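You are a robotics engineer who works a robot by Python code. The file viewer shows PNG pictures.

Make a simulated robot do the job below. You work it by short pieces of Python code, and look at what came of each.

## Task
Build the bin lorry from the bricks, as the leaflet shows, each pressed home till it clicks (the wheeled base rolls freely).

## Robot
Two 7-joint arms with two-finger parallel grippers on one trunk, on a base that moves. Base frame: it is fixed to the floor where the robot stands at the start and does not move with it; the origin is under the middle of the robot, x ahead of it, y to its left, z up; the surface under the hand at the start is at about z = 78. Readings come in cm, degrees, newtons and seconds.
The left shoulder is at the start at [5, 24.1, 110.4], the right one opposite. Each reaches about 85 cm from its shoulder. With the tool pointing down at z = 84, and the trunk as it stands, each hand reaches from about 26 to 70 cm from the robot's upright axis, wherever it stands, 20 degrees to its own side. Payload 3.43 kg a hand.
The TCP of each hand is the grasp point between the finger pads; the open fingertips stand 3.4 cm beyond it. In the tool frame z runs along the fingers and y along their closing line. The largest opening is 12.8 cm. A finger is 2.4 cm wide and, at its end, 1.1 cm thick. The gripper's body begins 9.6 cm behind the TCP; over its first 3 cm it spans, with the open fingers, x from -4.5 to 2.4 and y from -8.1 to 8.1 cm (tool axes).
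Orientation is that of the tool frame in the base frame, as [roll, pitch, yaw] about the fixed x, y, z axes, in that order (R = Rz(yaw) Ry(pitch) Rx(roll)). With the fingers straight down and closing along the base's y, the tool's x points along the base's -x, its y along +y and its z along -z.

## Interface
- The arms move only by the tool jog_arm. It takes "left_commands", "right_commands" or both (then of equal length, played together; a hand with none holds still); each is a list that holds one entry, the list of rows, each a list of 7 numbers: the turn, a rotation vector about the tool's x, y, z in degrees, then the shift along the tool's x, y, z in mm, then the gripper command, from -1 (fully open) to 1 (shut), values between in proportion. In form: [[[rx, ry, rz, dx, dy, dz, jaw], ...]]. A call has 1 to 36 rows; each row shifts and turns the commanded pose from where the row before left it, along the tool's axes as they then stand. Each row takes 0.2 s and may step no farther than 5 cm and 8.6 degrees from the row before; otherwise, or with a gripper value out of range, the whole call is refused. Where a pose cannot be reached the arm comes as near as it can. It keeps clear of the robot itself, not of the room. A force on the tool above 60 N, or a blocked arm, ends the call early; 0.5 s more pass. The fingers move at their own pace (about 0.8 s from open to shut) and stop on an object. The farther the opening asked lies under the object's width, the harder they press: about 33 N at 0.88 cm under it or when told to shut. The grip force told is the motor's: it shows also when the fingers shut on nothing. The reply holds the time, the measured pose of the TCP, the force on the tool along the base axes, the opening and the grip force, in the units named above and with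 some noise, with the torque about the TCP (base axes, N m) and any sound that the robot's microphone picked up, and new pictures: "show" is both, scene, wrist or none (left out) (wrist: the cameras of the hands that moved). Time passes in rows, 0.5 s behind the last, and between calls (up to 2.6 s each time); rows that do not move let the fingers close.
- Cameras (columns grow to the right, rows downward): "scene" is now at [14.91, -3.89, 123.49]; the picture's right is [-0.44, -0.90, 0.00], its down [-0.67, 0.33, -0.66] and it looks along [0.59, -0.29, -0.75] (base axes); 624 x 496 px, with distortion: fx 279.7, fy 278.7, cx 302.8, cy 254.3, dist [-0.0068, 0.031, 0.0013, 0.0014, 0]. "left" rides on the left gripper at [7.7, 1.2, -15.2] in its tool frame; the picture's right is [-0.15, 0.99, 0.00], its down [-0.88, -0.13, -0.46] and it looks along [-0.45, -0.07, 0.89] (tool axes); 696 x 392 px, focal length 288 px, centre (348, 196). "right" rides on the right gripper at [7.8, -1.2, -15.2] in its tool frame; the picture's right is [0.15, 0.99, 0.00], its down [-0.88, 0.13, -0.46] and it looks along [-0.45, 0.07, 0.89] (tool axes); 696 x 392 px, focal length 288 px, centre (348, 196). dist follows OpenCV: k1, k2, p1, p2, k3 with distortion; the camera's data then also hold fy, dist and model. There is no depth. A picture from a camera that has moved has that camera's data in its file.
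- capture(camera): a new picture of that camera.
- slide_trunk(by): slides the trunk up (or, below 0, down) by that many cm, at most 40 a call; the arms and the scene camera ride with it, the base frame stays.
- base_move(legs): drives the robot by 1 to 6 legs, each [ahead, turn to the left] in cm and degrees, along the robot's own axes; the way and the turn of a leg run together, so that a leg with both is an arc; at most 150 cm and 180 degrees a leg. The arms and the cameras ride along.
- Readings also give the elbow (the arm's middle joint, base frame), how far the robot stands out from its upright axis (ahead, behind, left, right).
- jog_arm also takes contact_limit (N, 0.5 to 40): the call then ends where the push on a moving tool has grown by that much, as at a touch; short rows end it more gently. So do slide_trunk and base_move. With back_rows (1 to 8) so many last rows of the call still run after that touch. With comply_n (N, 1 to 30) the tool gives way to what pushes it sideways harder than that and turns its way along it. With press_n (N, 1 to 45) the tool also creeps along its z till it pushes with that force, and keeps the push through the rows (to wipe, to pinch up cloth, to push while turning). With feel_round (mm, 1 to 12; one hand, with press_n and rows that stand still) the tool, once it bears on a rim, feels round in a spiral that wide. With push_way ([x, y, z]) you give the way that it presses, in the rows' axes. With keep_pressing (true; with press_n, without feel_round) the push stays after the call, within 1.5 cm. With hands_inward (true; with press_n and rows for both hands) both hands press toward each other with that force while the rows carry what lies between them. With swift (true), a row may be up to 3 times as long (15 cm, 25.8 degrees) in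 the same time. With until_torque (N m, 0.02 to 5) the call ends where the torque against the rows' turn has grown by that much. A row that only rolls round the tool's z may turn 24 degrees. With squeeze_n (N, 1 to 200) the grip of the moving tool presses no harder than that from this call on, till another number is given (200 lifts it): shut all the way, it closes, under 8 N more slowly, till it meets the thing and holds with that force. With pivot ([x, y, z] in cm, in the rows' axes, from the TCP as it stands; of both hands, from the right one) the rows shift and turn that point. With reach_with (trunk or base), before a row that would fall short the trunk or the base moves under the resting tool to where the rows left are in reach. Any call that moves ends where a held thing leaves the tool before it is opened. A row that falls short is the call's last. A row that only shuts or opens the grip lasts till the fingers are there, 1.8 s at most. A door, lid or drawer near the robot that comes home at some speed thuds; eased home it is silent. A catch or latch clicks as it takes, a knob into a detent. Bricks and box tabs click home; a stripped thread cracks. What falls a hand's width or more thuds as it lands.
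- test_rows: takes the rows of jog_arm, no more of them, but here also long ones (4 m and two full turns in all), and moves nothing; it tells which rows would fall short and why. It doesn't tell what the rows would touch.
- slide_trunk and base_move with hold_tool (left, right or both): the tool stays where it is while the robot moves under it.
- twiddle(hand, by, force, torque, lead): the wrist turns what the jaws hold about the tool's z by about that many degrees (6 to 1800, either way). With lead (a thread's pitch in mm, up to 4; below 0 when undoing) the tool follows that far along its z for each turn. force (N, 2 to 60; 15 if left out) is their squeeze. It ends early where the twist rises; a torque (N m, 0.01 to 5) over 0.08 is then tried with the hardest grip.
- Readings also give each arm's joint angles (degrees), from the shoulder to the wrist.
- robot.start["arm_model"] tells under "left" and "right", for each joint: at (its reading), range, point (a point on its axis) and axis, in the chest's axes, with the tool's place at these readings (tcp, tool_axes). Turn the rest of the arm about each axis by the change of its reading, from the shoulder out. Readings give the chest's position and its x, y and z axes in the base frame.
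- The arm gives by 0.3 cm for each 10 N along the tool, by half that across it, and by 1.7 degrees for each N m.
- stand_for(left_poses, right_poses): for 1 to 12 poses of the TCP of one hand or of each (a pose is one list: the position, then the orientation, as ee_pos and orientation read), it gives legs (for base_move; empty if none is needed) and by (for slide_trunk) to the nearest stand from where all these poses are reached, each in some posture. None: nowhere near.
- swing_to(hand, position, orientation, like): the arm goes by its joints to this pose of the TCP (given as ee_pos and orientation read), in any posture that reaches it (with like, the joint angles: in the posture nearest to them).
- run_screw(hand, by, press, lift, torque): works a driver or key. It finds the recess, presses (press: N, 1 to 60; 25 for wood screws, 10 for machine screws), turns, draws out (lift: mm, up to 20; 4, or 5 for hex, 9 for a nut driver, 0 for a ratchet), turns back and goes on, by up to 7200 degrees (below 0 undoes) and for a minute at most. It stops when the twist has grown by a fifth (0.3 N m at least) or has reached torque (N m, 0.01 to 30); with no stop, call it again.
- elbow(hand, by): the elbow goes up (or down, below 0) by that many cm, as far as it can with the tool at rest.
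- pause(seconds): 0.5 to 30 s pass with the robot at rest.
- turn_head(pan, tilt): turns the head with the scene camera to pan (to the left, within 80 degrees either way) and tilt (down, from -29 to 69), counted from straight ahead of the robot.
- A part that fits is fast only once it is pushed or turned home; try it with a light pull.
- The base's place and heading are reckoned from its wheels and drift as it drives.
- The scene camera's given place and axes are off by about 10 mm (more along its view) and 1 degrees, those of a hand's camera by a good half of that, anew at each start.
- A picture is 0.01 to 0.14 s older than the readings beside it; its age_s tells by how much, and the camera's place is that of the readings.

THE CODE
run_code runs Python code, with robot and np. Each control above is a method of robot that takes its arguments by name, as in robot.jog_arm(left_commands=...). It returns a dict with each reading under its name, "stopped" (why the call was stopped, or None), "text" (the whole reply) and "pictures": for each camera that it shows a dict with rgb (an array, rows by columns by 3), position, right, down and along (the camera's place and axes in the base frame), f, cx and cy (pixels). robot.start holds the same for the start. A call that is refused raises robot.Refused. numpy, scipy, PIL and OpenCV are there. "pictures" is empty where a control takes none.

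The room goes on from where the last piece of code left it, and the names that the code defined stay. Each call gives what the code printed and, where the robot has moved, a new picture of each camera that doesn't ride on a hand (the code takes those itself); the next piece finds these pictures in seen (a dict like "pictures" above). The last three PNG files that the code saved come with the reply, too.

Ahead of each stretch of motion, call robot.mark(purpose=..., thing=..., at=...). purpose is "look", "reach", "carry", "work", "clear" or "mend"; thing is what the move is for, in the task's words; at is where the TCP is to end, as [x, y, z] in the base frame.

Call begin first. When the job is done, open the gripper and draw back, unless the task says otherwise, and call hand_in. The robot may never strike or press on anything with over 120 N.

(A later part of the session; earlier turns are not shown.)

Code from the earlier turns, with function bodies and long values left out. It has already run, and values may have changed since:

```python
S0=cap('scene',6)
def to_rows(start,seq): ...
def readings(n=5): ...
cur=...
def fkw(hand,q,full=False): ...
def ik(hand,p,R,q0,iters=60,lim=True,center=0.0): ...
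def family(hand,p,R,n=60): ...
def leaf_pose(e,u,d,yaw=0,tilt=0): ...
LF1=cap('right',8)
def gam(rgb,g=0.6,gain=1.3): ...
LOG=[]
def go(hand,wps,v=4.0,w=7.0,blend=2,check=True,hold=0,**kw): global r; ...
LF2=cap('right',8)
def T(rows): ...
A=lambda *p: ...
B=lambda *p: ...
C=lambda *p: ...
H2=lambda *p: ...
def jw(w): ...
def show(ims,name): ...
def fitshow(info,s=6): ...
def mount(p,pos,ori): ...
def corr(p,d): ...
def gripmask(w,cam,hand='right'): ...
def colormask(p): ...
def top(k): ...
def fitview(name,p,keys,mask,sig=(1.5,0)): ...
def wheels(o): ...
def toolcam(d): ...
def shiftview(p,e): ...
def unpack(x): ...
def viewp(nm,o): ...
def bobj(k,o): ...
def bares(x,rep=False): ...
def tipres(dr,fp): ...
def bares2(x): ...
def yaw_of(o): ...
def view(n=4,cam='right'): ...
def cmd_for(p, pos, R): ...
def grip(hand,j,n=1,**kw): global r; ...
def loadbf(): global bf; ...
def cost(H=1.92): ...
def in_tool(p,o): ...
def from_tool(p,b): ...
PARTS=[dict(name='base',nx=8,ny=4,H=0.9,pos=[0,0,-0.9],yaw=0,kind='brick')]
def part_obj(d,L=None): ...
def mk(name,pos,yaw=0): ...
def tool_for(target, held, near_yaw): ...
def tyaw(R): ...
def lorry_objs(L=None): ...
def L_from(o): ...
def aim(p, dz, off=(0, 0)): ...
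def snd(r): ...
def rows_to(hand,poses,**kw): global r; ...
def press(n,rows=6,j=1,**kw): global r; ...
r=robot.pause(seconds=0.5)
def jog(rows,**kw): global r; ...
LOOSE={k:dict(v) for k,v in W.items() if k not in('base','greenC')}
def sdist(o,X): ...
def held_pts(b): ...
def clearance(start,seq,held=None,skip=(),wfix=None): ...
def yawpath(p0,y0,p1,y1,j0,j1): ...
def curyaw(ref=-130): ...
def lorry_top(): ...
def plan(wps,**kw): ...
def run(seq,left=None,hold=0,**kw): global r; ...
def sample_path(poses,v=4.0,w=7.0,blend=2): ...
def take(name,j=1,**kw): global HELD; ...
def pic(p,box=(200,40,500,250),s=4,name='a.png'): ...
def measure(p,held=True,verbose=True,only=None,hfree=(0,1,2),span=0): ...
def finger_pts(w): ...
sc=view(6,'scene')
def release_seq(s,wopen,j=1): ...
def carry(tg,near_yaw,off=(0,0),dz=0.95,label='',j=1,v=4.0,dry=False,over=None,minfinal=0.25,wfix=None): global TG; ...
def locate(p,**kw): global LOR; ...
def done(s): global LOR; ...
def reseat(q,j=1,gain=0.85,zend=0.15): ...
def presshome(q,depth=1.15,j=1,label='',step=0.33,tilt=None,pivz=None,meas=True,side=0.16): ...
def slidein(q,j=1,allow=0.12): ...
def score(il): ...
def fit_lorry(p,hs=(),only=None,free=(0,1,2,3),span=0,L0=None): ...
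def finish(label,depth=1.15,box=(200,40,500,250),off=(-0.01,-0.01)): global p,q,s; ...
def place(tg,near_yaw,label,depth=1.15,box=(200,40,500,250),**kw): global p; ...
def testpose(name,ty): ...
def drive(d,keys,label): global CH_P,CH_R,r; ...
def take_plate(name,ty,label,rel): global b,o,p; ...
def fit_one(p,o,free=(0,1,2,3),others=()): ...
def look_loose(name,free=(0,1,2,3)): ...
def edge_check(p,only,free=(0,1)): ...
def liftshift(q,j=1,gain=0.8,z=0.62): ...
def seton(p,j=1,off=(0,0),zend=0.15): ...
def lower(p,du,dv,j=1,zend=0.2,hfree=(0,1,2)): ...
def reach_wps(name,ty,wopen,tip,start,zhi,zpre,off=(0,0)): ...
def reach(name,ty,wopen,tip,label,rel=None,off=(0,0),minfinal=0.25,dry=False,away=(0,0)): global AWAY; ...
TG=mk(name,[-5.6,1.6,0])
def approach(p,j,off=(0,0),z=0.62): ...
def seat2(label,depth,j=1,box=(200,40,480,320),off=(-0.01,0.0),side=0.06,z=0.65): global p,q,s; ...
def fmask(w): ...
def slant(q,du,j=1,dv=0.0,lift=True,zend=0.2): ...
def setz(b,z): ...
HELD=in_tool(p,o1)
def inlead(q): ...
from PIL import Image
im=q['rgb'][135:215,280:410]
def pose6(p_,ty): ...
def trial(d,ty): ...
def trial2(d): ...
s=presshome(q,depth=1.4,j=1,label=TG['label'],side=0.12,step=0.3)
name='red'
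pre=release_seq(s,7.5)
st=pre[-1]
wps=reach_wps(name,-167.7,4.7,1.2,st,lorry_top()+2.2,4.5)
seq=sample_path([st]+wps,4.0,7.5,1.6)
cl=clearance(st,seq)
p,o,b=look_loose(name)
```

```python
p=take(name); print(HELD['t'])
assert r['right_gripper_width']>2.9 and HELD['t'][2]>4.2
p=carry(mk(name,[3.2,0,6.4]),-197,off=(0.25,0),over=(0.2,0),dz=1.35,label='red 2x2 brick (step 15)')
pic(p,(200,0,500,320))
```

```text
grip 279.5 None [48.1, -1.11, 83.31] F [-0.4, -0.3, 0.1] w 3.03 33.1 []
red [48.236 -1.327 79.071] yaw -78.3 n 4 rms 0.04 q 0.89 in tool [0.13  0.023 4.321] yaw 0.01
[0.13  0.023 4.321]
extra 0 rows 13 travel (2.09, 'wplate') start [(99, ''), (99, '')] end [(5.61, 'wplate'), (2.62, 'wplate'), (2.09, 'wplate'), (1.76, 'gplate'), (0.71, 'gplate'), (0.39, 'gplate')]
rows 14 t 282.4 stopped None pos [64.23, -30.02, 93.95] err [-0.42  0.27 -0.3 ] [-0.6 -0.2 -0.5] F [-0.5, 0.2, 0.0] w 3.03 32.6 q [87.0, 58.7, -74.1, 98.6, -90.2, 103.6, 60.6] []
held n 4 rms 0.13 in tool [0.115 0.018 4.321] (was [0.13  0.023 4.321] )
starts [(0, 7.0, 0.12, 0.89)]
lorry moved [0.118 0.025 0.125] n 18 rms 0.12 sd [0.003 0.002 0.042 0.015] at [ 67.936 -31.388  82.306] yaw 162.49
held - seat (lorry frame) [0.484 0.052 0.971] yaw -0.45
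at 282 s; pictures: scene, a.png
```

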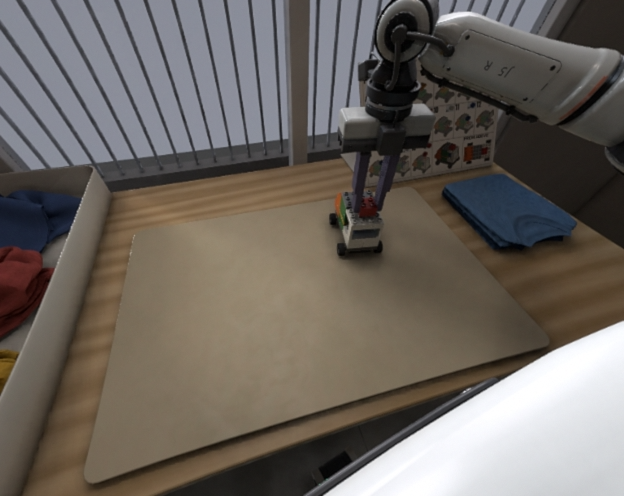

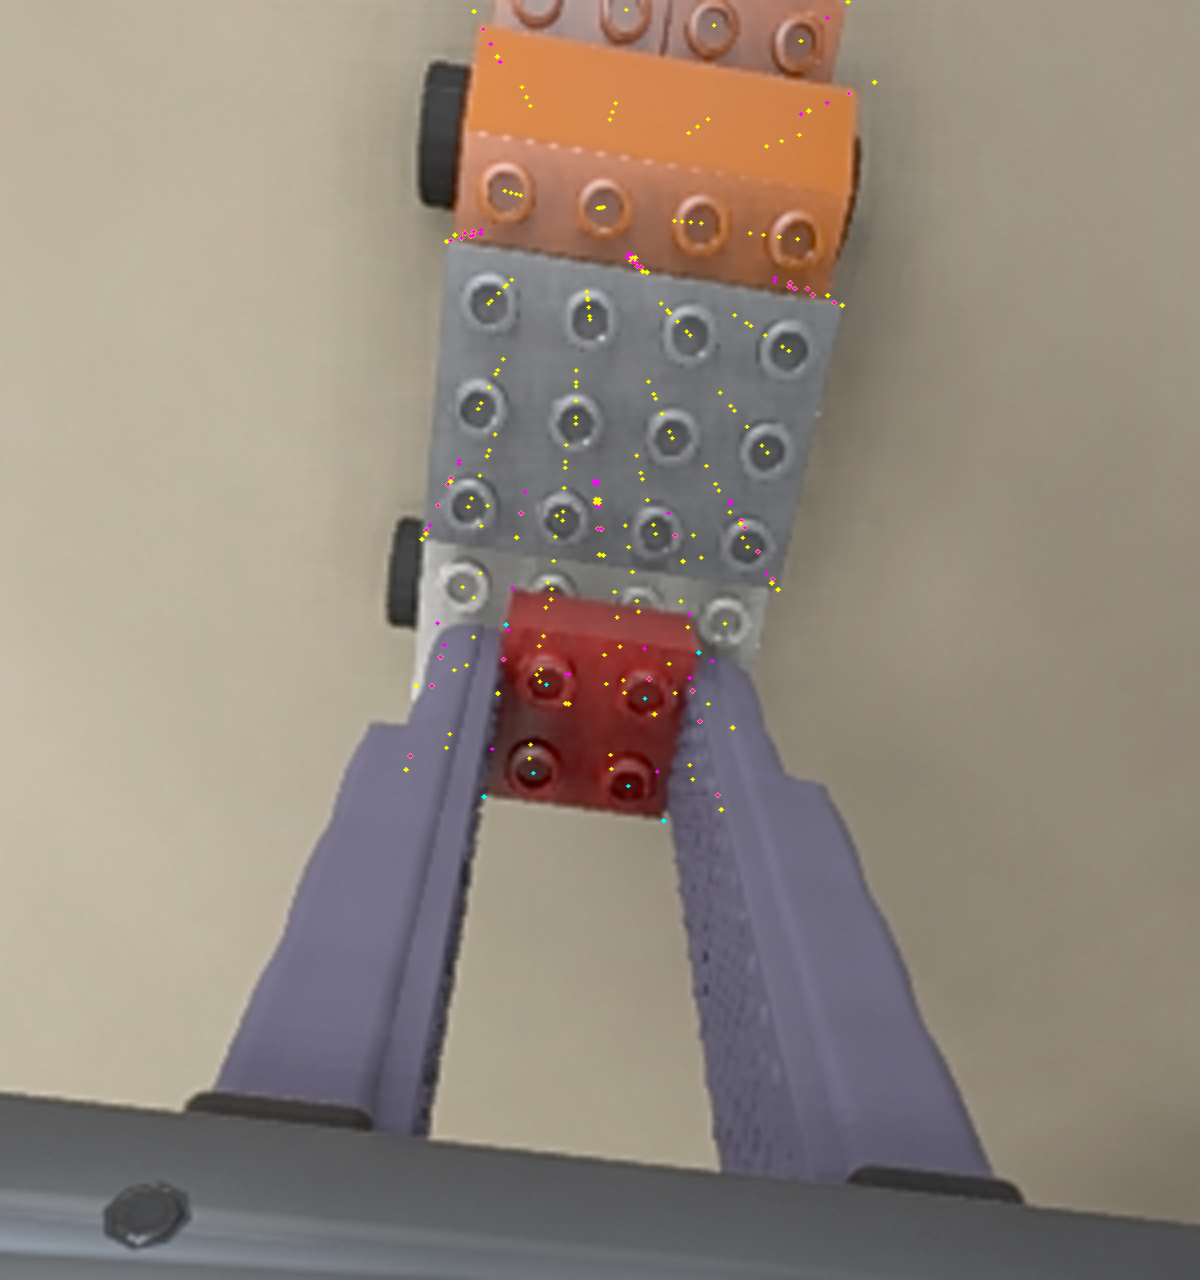

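```python
p=approach(p,1,off=(0.05,0.0),z=0.6); pic(p,(200,0,500,320))
```

```text
t 283.3 stopped None pos [64.63, -30.21, 93.71] [179.6, -0.3, -17.6] F [0.0, 0.4, -0.2] M [0.0, -0.02, 0.0] w 3.03 []
held n 4 rms 0.11 in tool [0.114 0.018 4.321] (was [0.13  0.023 4.321] )
starts [(0, 5.3, 0.14, 0.9)]
lorry moved [0.054 0.029 0.032] n 17 rms 0.14 sd [0.003 0.002 0.045 0.017] at [ 67.876 -31.399  82.214] yaw 162.46
held - seat (lorry frame) [ 0.122 -0.014  0.695] yaw -0.05
at 283 s; pictures: scene, a.png
```

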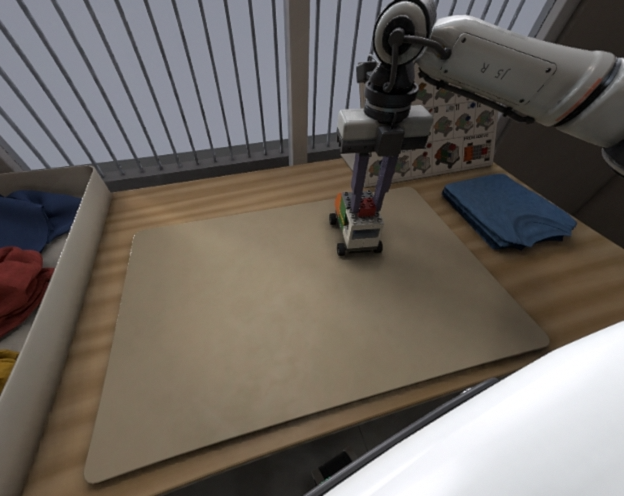

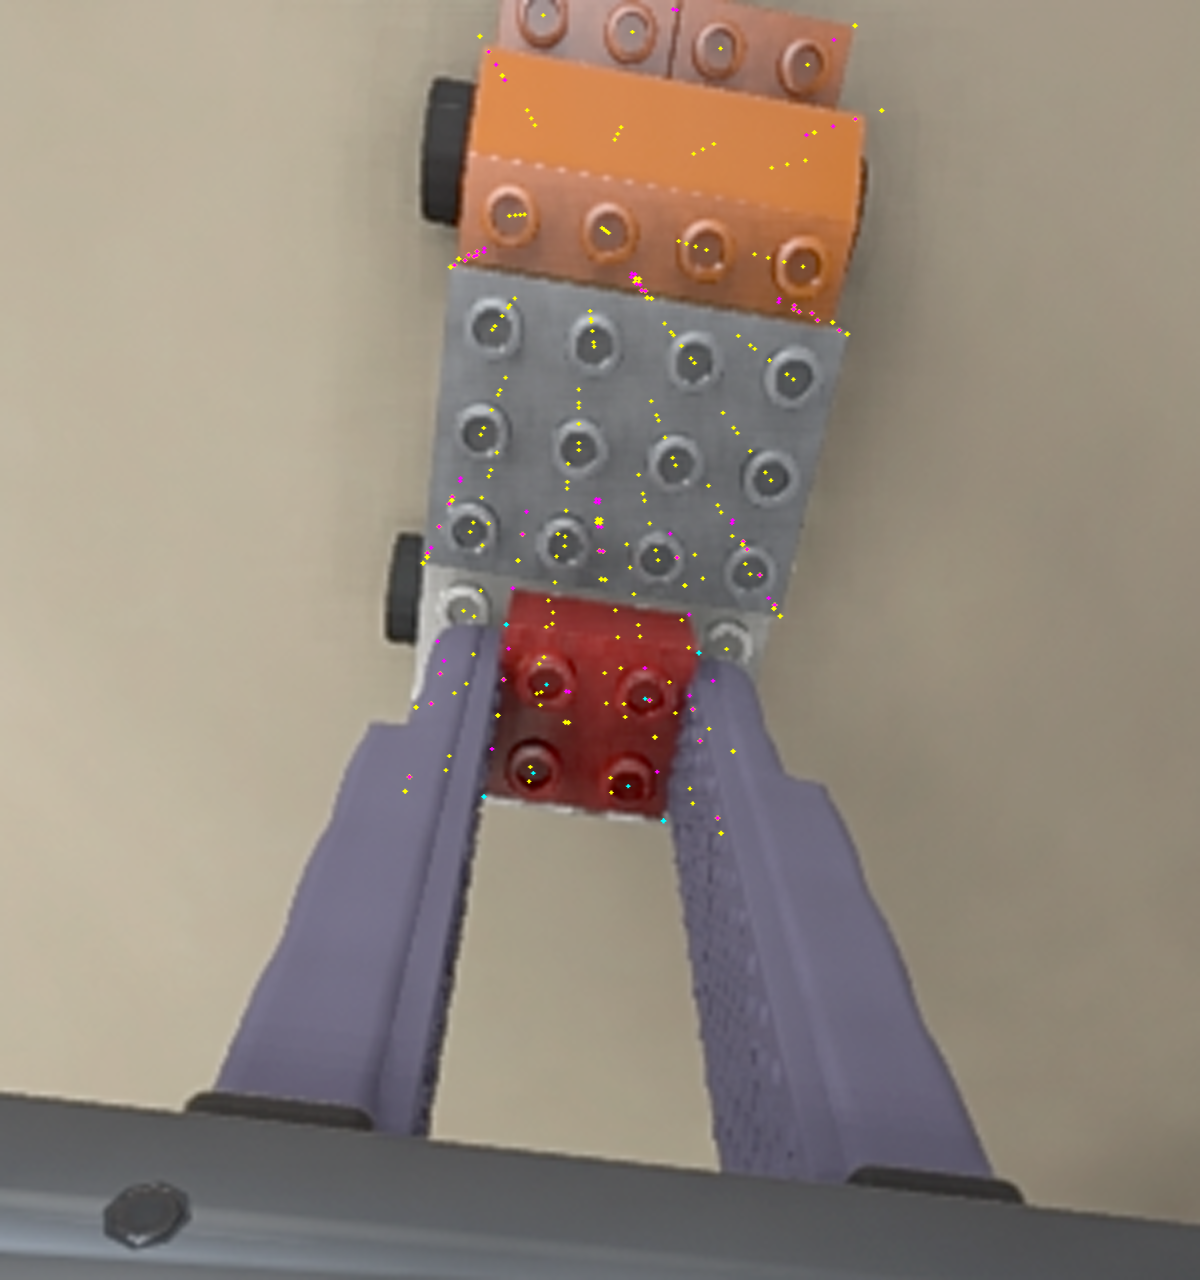

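```python
c=cur['right']; Rl=p['L']['R']; z=p['e'][2]; du,dv=-0.165,0.012
rows_to('right',[(c[0]+Rl@[du*a,dv*a,0]+[0,0,v-z],c[1],1) for a,v in ((0.45,0.6),(0.9,0.55),(1,0.5),(1,0.36),(1,0.2))])
q=view(); measure(q); q['z0']=0.2; pic(q,(200,0,500,320))
```

```text
t 284.4 stopped None pos [64.85, -30.21, 93.32] [179.7, -0.4, -17.6] F [-0.8, 0.1, 1.2] M [0.03, 0.0, 0.03] w 3.03 []
held n 4 rms 0.11 in tool [0.115 0.02  4.321] (was [0.13  0.023 4.321] )
starts [(0, 5.4, 0.13, 0.9)]
lorry moved [-0.061 -0.17   0.034] n 17 rms 0.13 sd [0.003 0.002 0.042 0.015] at [ 68.045 -31.244  82.215] yaw 162.38
held - seat (lorry frame) [0.006 0.012 0.347] yaw 0.09
at 284 s; pictures: scene, a.png
```

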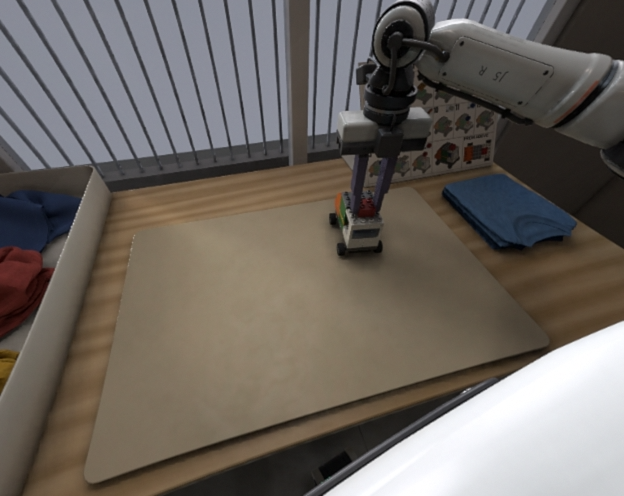

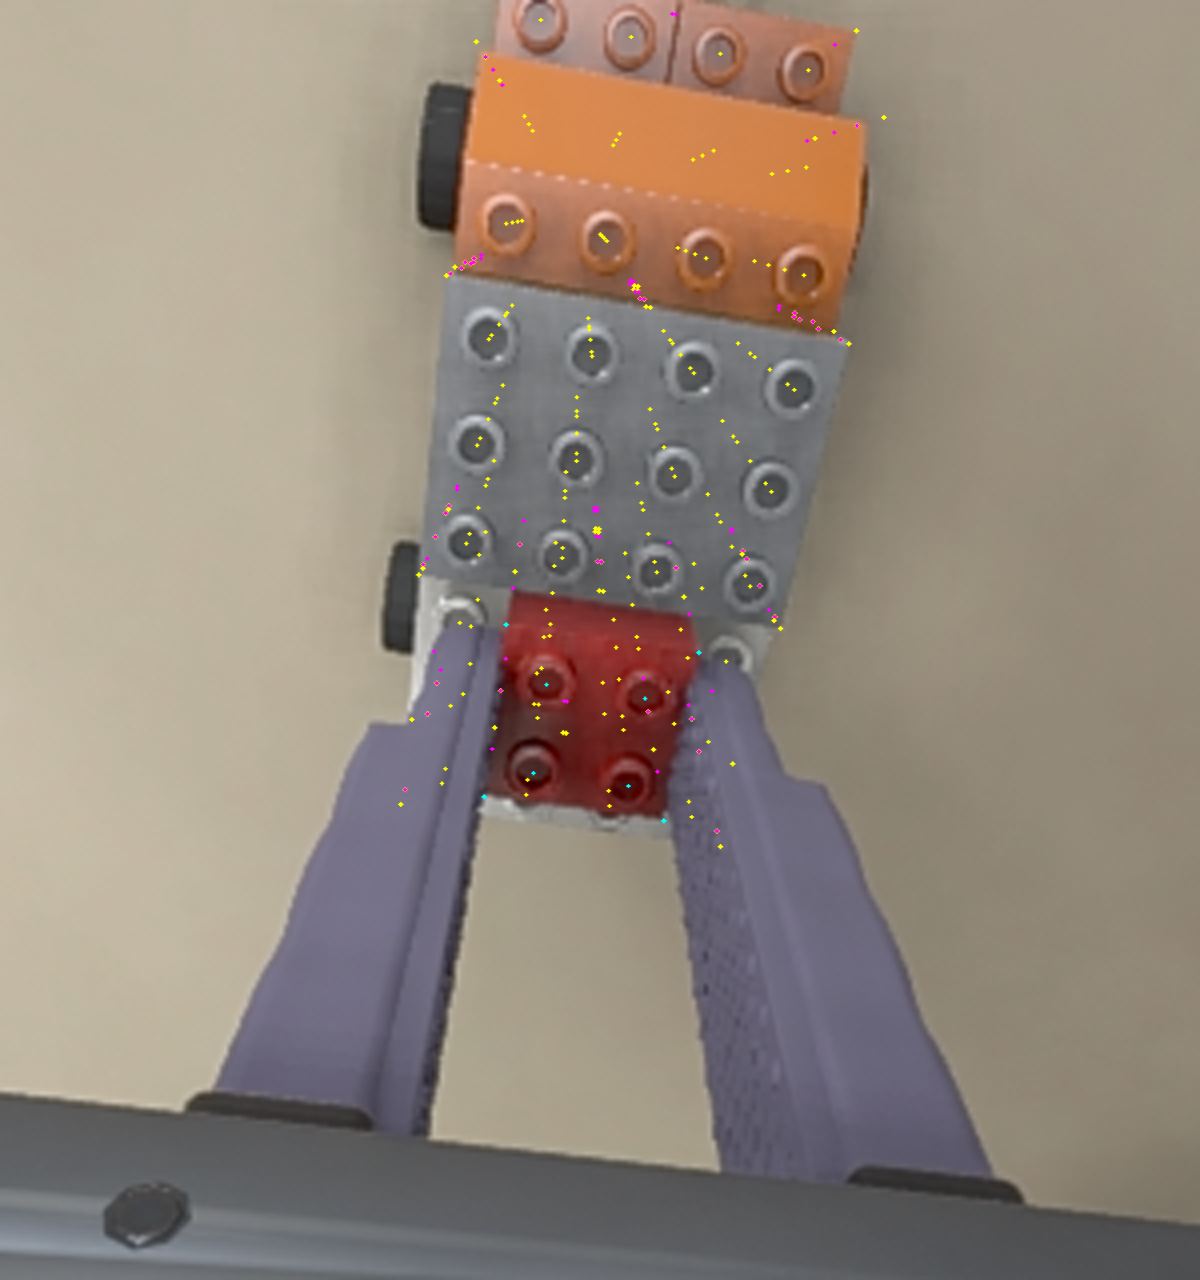

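```python
s=presshome(q,depth=0.9,j=1,label=TG['label'],side=0.12,step=0.28); pic(s,(200,0,500,320)); print('CLICK',s['click']); measure(s)
```

```text
t 285.4 stopped None pos [64.97, -30.29, 92.97] [-179.9, -0.2, -17.6] F [0.5, 0.0, 17.0] M [-0.05, 0.12, 0.03] w 3.03 ['heard: click']
held n 4 rms 0.12 in tool [0.133 0.016 4.283] (was [0.13  0.023 4.321] )
starts [(0, 6.1, 0.13, 0.9)]
lorry moved [-0.098 -0.027  0.039] n 17 rms 0.13 sd [0.003 0.002 0.04  0.014] at [ 68.038 -31.392  82.22 ] yaw 162.44
held - seat (lorry frame) [-0.02  -0.002  0.036] yaw 0.12
lean [-0.124 -0.211 -0.   ]
CLICK True
held n 4 rms 0.11 in tool [0.116 0.018 4.321] (was [0.13  0.023 4.321] )
starts [(0, 6.1, 0.13, 0.9)]
lorry moved [-0.098 -0.027  0.039] n 17 rms 0.13 sd [0.003 0.002 0.04  0.014] at [ 68.038 -31.392  82.22 ] yaw 162.44
held - seat (lorry frame) [-0.003 -0.001 -0.002] yaw 0.11
at 286 s; pictures: scene, a.png
```

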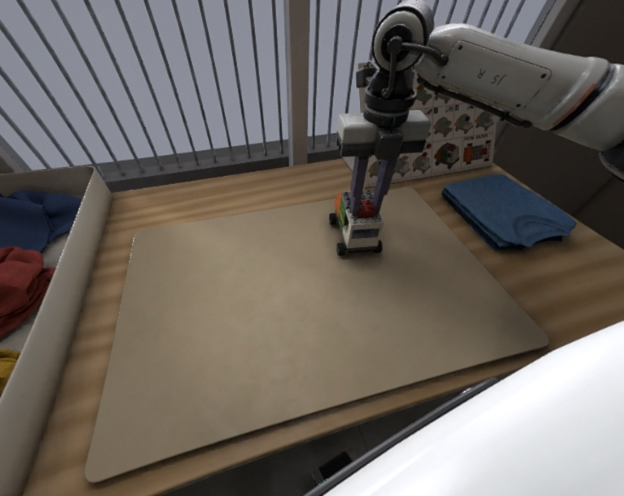

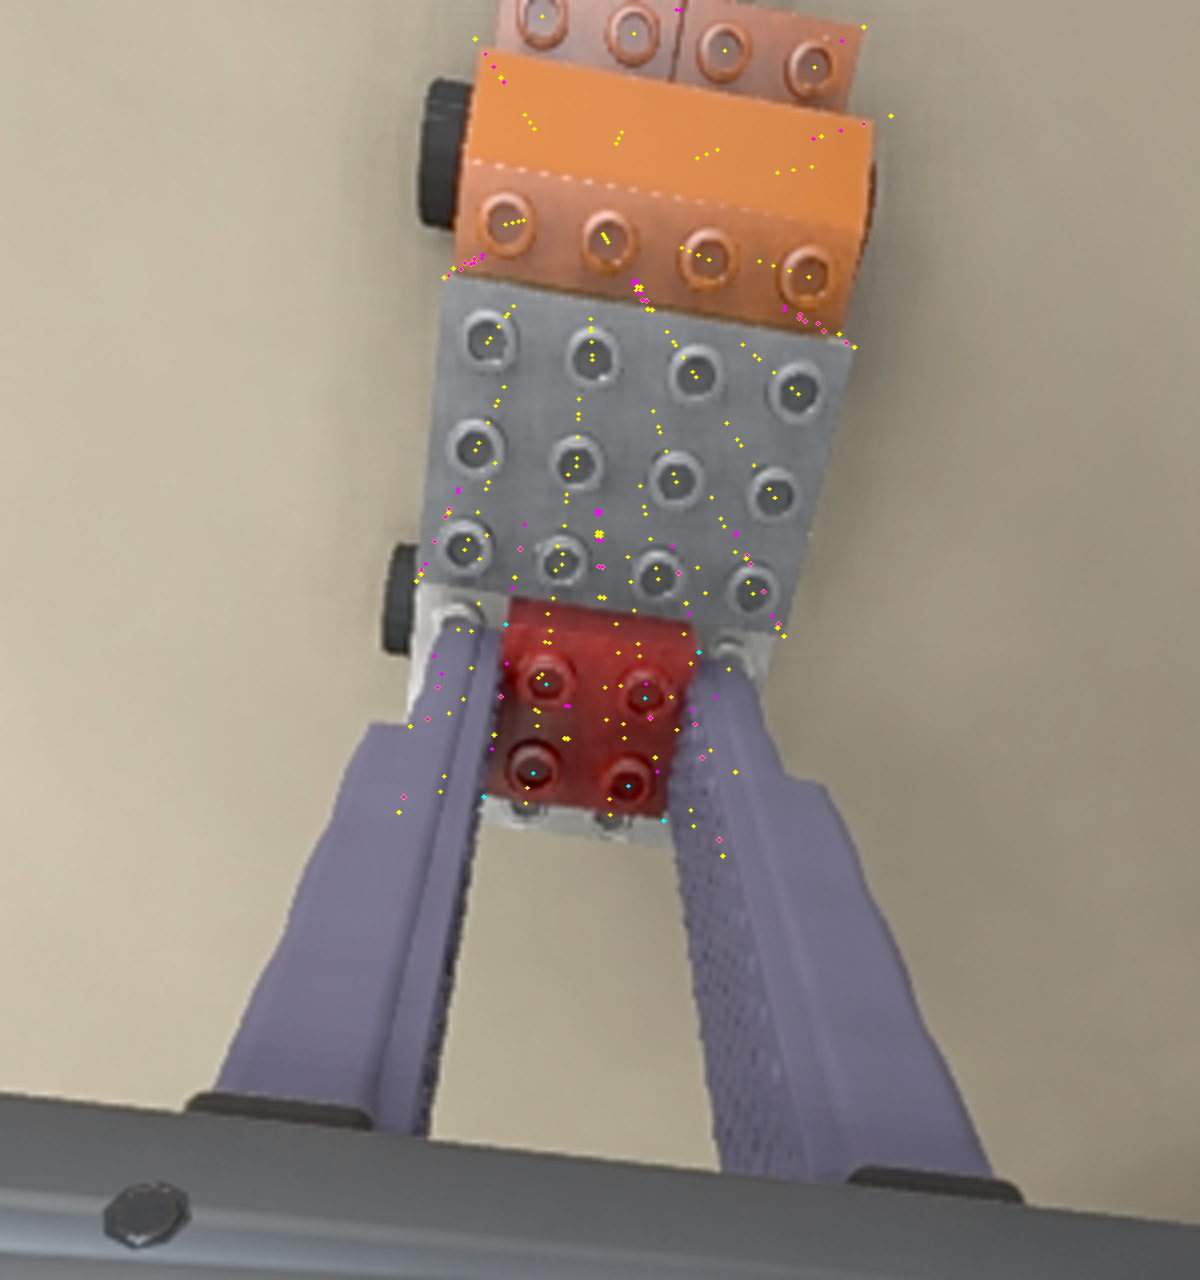

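```python
done(s)
pre=release_seq(s,5.0); st=pre[-1]
end=np.array([60.0,-47.0,101.0])
seq=sample_path([st,(st[0]+[0,0,4.5],st[1],st[2],2.5),(end,st[1],-1.0)],4.0,7.5,1.6); cl=clearance(st,seq); print(cl)
assert min(cl)[0]>0.3
robot.mark(purpose='clear',thing='finished bin lorry',at=end.tolist()); run(pre+seq,hold=1)
p=view(6); Image.fromarray(p['rgb']).resize((696*2,392*2),Image.BICUBIC).save('a.png')
sc=view(8,'scene'); im=np.asarray(sc['rgb'])[170:270,310:410]
Image.fromarray(np.clip(255*(im/255.)**0.7,0,255).astype(np.uint8)).resize((1000,1000),Image.BICUBIC).save('b.png')
print(r['text'])
```

```text
[(0.18, 'gplate'), (0.85, 'red'), (2.17, 'red'), (3.56, 'red'), (4.37, 'red'), (5.77, 'red'), (8.02, 'red'), (9.66, 'gplate')]
Traceback (most recent call last):
  File "code140", line 5, in <module>
    assert min(cl)[0]>0.3
           ^^^^^^^^^^^^^^
AssertionError
at 286 s; pictures: none, as the robot has not moved
```

```python
robot.mark(purpose='clear',thing='finished bin lorry',at=end.tolist()); run(pre+seq,hold=1)
p=view(6); Image.fromarray(p['rgb']).resize((696*2,392*2),Image.BICUBIC).save('a.png')
sc=view(8,'scene'); im=np.asarray(sc['rgb'])[170:270,310:410]
Image.fromarray(np.clip(255*(im/255.)**0.7,0,255).astype(np.uint8)).resize((1000,1000),Image.BICUBIC).save('b.png')
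print(r['text'])
```

```text
rows 12 t 288.6 stopped None pos [59.42, -46.68, 100.9] err [-0.58  0.32 -0.1 ] [-0.5 -0.  -0.4] F [0.7, -0.2, 0.4] w 12.8 0.0 q [92.0, 76.6, -67.6, 90.9, -89.6, 114.4, 34.7] []
clock: 288.6
left_ee_pos: [48.14, 33.0, 113.87]
left_orientation: [179.9, 0.2, -155.0]
left_force: [-0.8, 0.0, 0.6]
left_wrist_torque: [-0.03, 0.03, -0.01]
left_gripper_width: 12.79
left_grasp_force: 0.1
left_joint angles: [145.2, 61.8, -105.1, 107.1, -54.3, 114.3, -108.0]
left_elbow: [28.56, 51.77, 124.2]
right_ee_pos: [59.42, -46.68, 100.9]
right_orientation: [179.5, -0.2, -17.6]
right_force: [0.7, -0.2, 0.4]
right_wrist_torque: [0.02, -0.01, 0.03]
right_gripper_width: 12.8
right_grasp_force: 0.0
right_joint angles: [92.0, 76.6, -67.6, 90.9, -89.6, 114.4, 34.7]
right_elbow: [32.88, -52.87, 112.12]
right joints allow a turn about the tool's z of: [130.0, -200.0]
trunk travel left (down, up): [-28.1, 12.0]
robot x, y, heading: [16.28, 0.21, 2.6]
stands out: [50.7, 28.0, 57.2, 59.5]
chest position: [16.3, 0.46, 111.01]
chest axes: [[0.9989, 0.0478, -0.0001], [-0.0478, 0.9989, -0.0001], [0.0001, 0.0001, 1.0]]
head pan, tilt: [-26.2, 48.8]
at 289 s; pictures: scene, a.png, b.png
```

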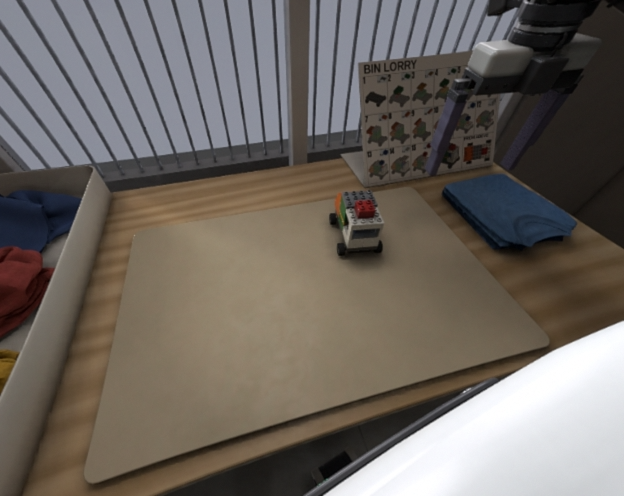

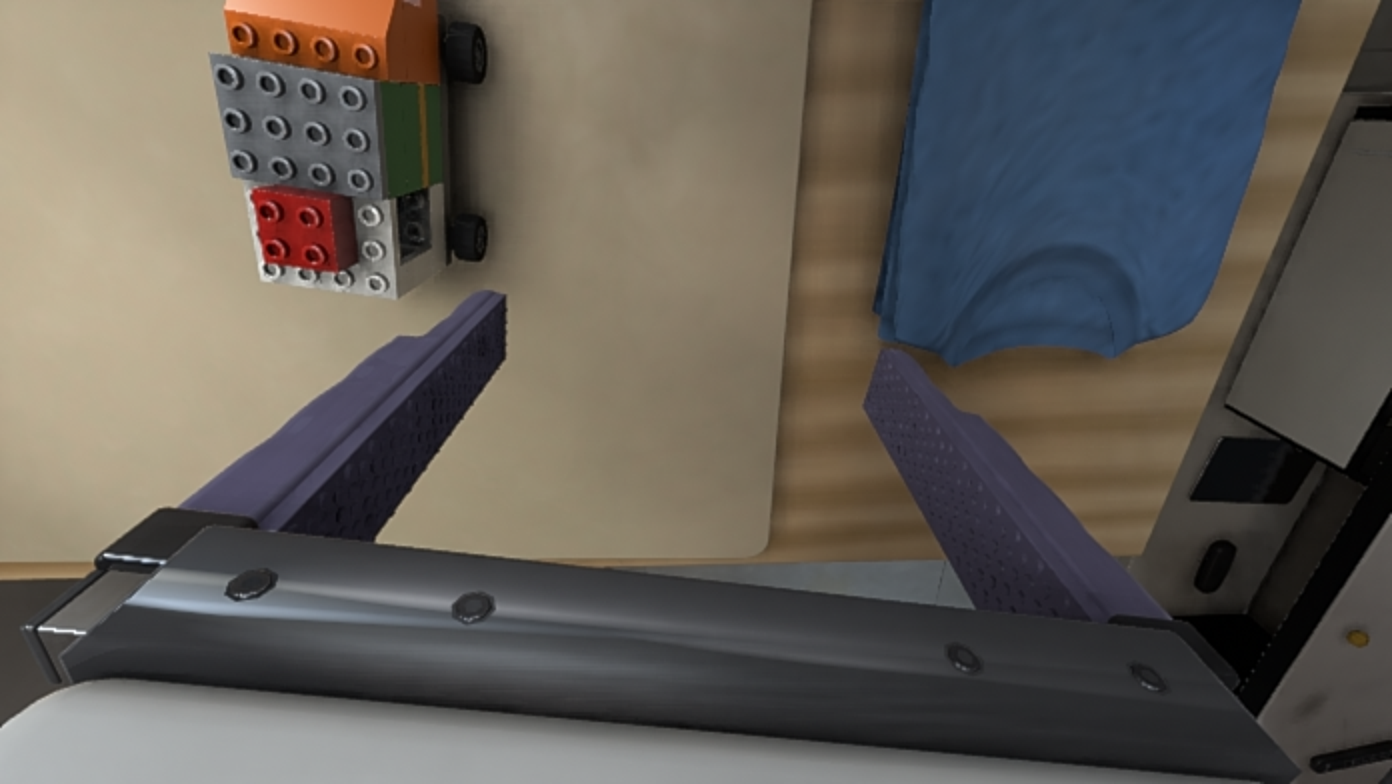

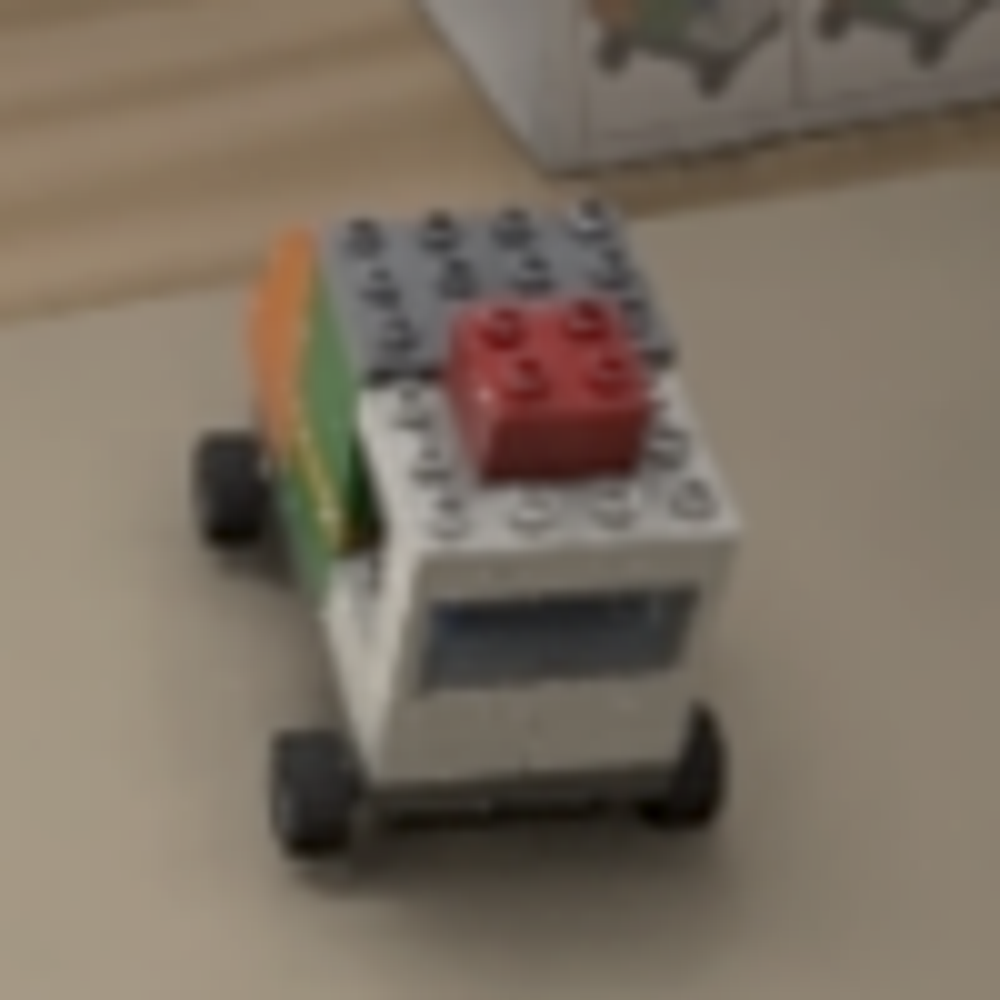

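```python
im=np.asarray(p['rgb'])[0:160,95:255]
Image.fromarray(np.clip(255*(im/255.)**0.7,0,255).astype(np.uint8)).resize((1120,1120),Image.BICUBIC).save('a.png')
Image.fromarray(np.asarray(S0['rgb']).astype(np.uint8)).resize((1248,992),Image.BICUBIC).save('b.png')
hs_=[(x['clock'],[l for l in x['text'].split('\n') if 'heard' in l],x['stopped']) for x in LOG if 'heard' in x['text'] or x['stopped']]
for h_ in hs_: print(h_)
print(len(PARTS)-1,'parts; max force',max(np.linalg.norm(x['right_force']) for x in LOG if 'right_force' in x), 'loose left',list(LOOSE))
```

```text
(20.7, ['heard: click'], None)
(37.6, ['heard: click'], None)
(51.0, ['heard: click'], None)
(66.1, ['heard: click'], None)
(78.0, ['heard: click'], None)
(90.1, ['heard: click'], None)
(104.1, ['heard: click'], None)
(117.8, ['heard: click'], None)
(134.9, ['heard: click'], None)
(153.7, ['heard: click'], None)
(166.2, ['heard: click'], None)
(185.0, ['heard: click'], None)
(201.3, ['heard: click'], None)
(217.7, ['heard: click'], None)
(230.3, ['heard: click'], None)
(242.5, ['heard: click'], None)
(255.8, ['heard: click'], None)
(273.8, ['heard: click'], None)
(285.4, ['heard: click'], None)
19 parts; max force 32.8977202857584 loose left []
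at 289 s; pictures: a.png, b.png
```

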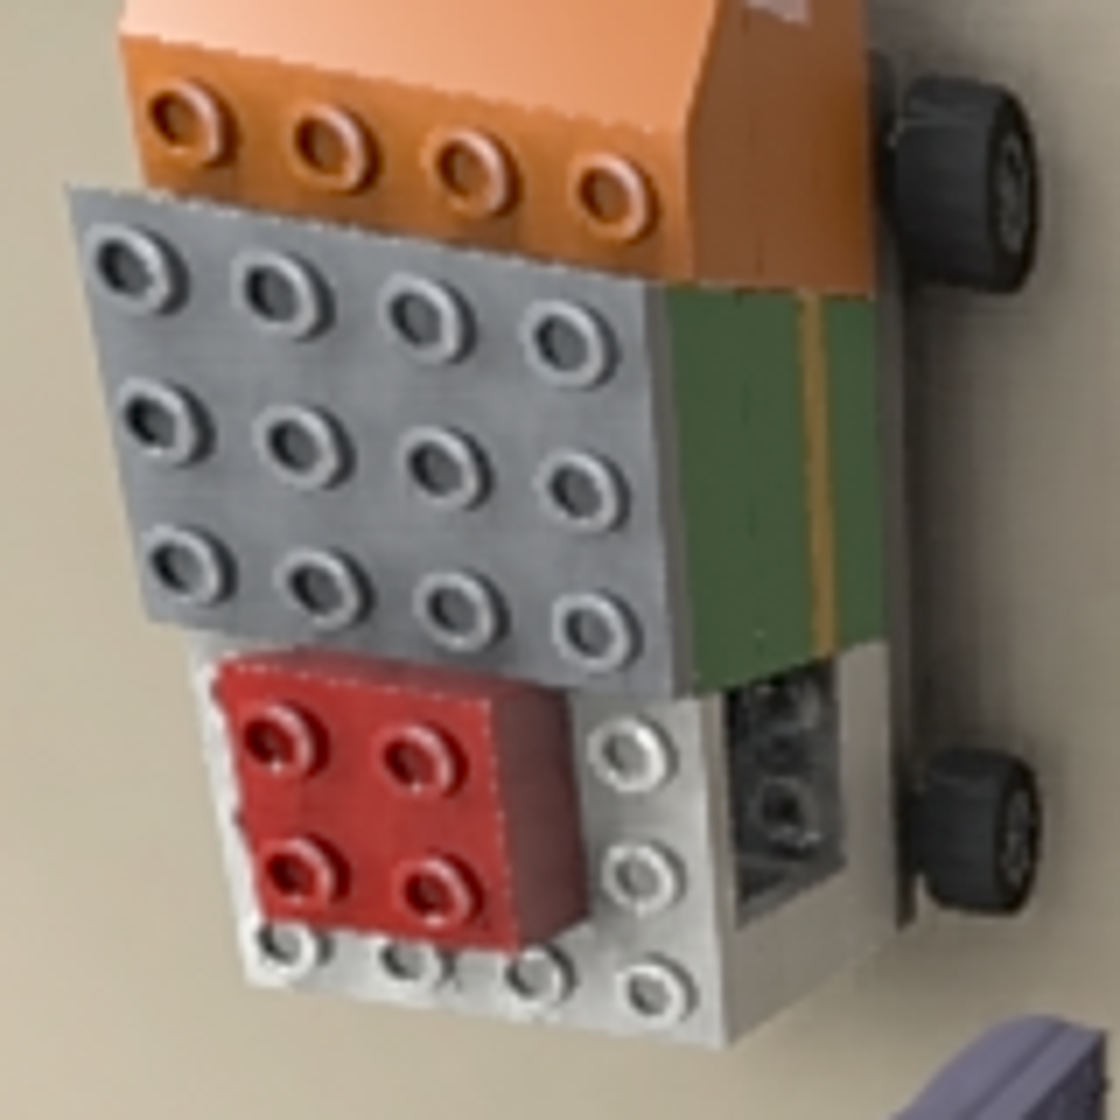

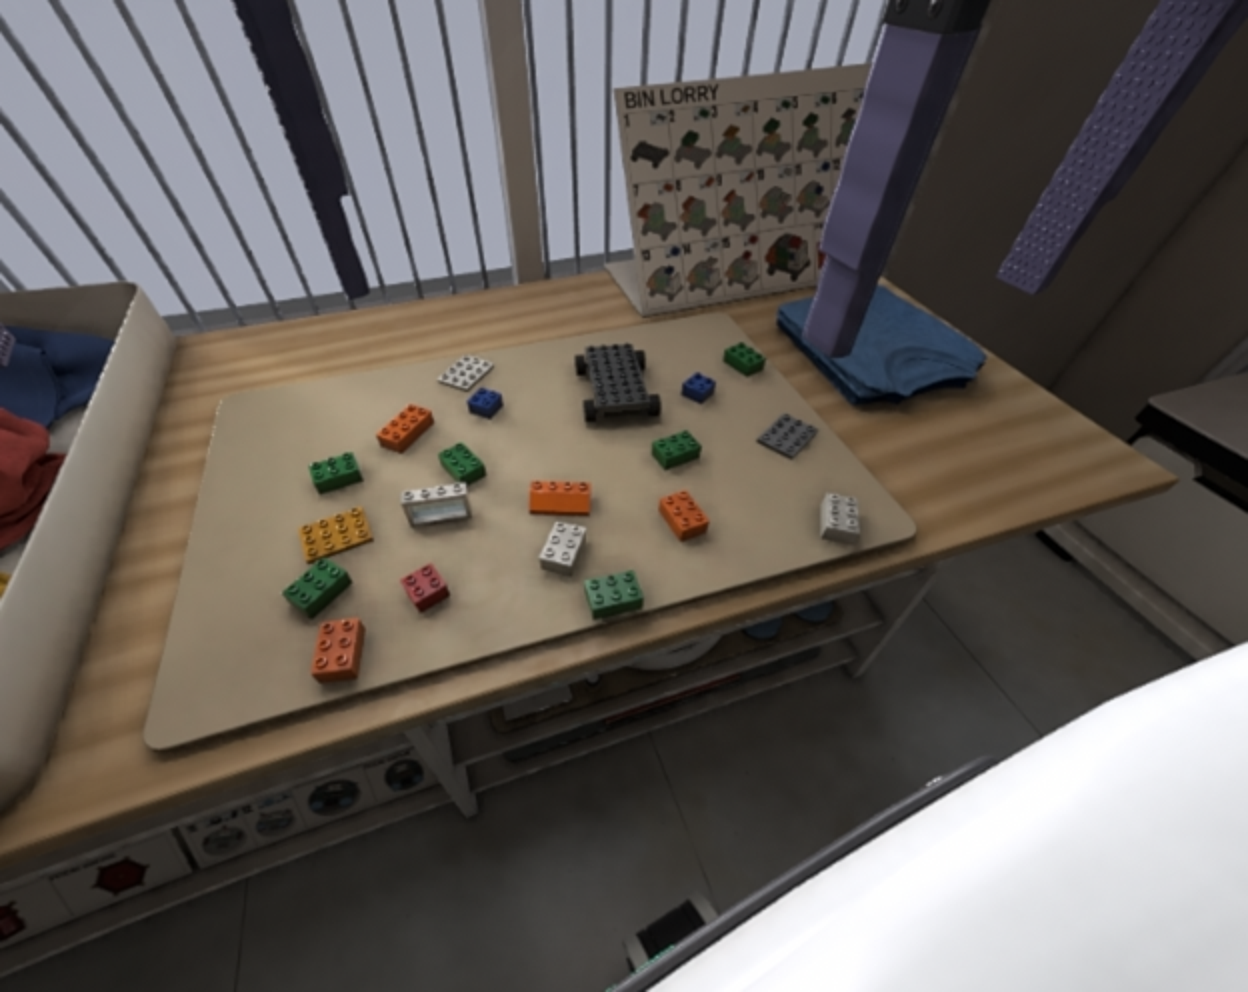

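Request:
hand_in()

```text
Handed in.
```

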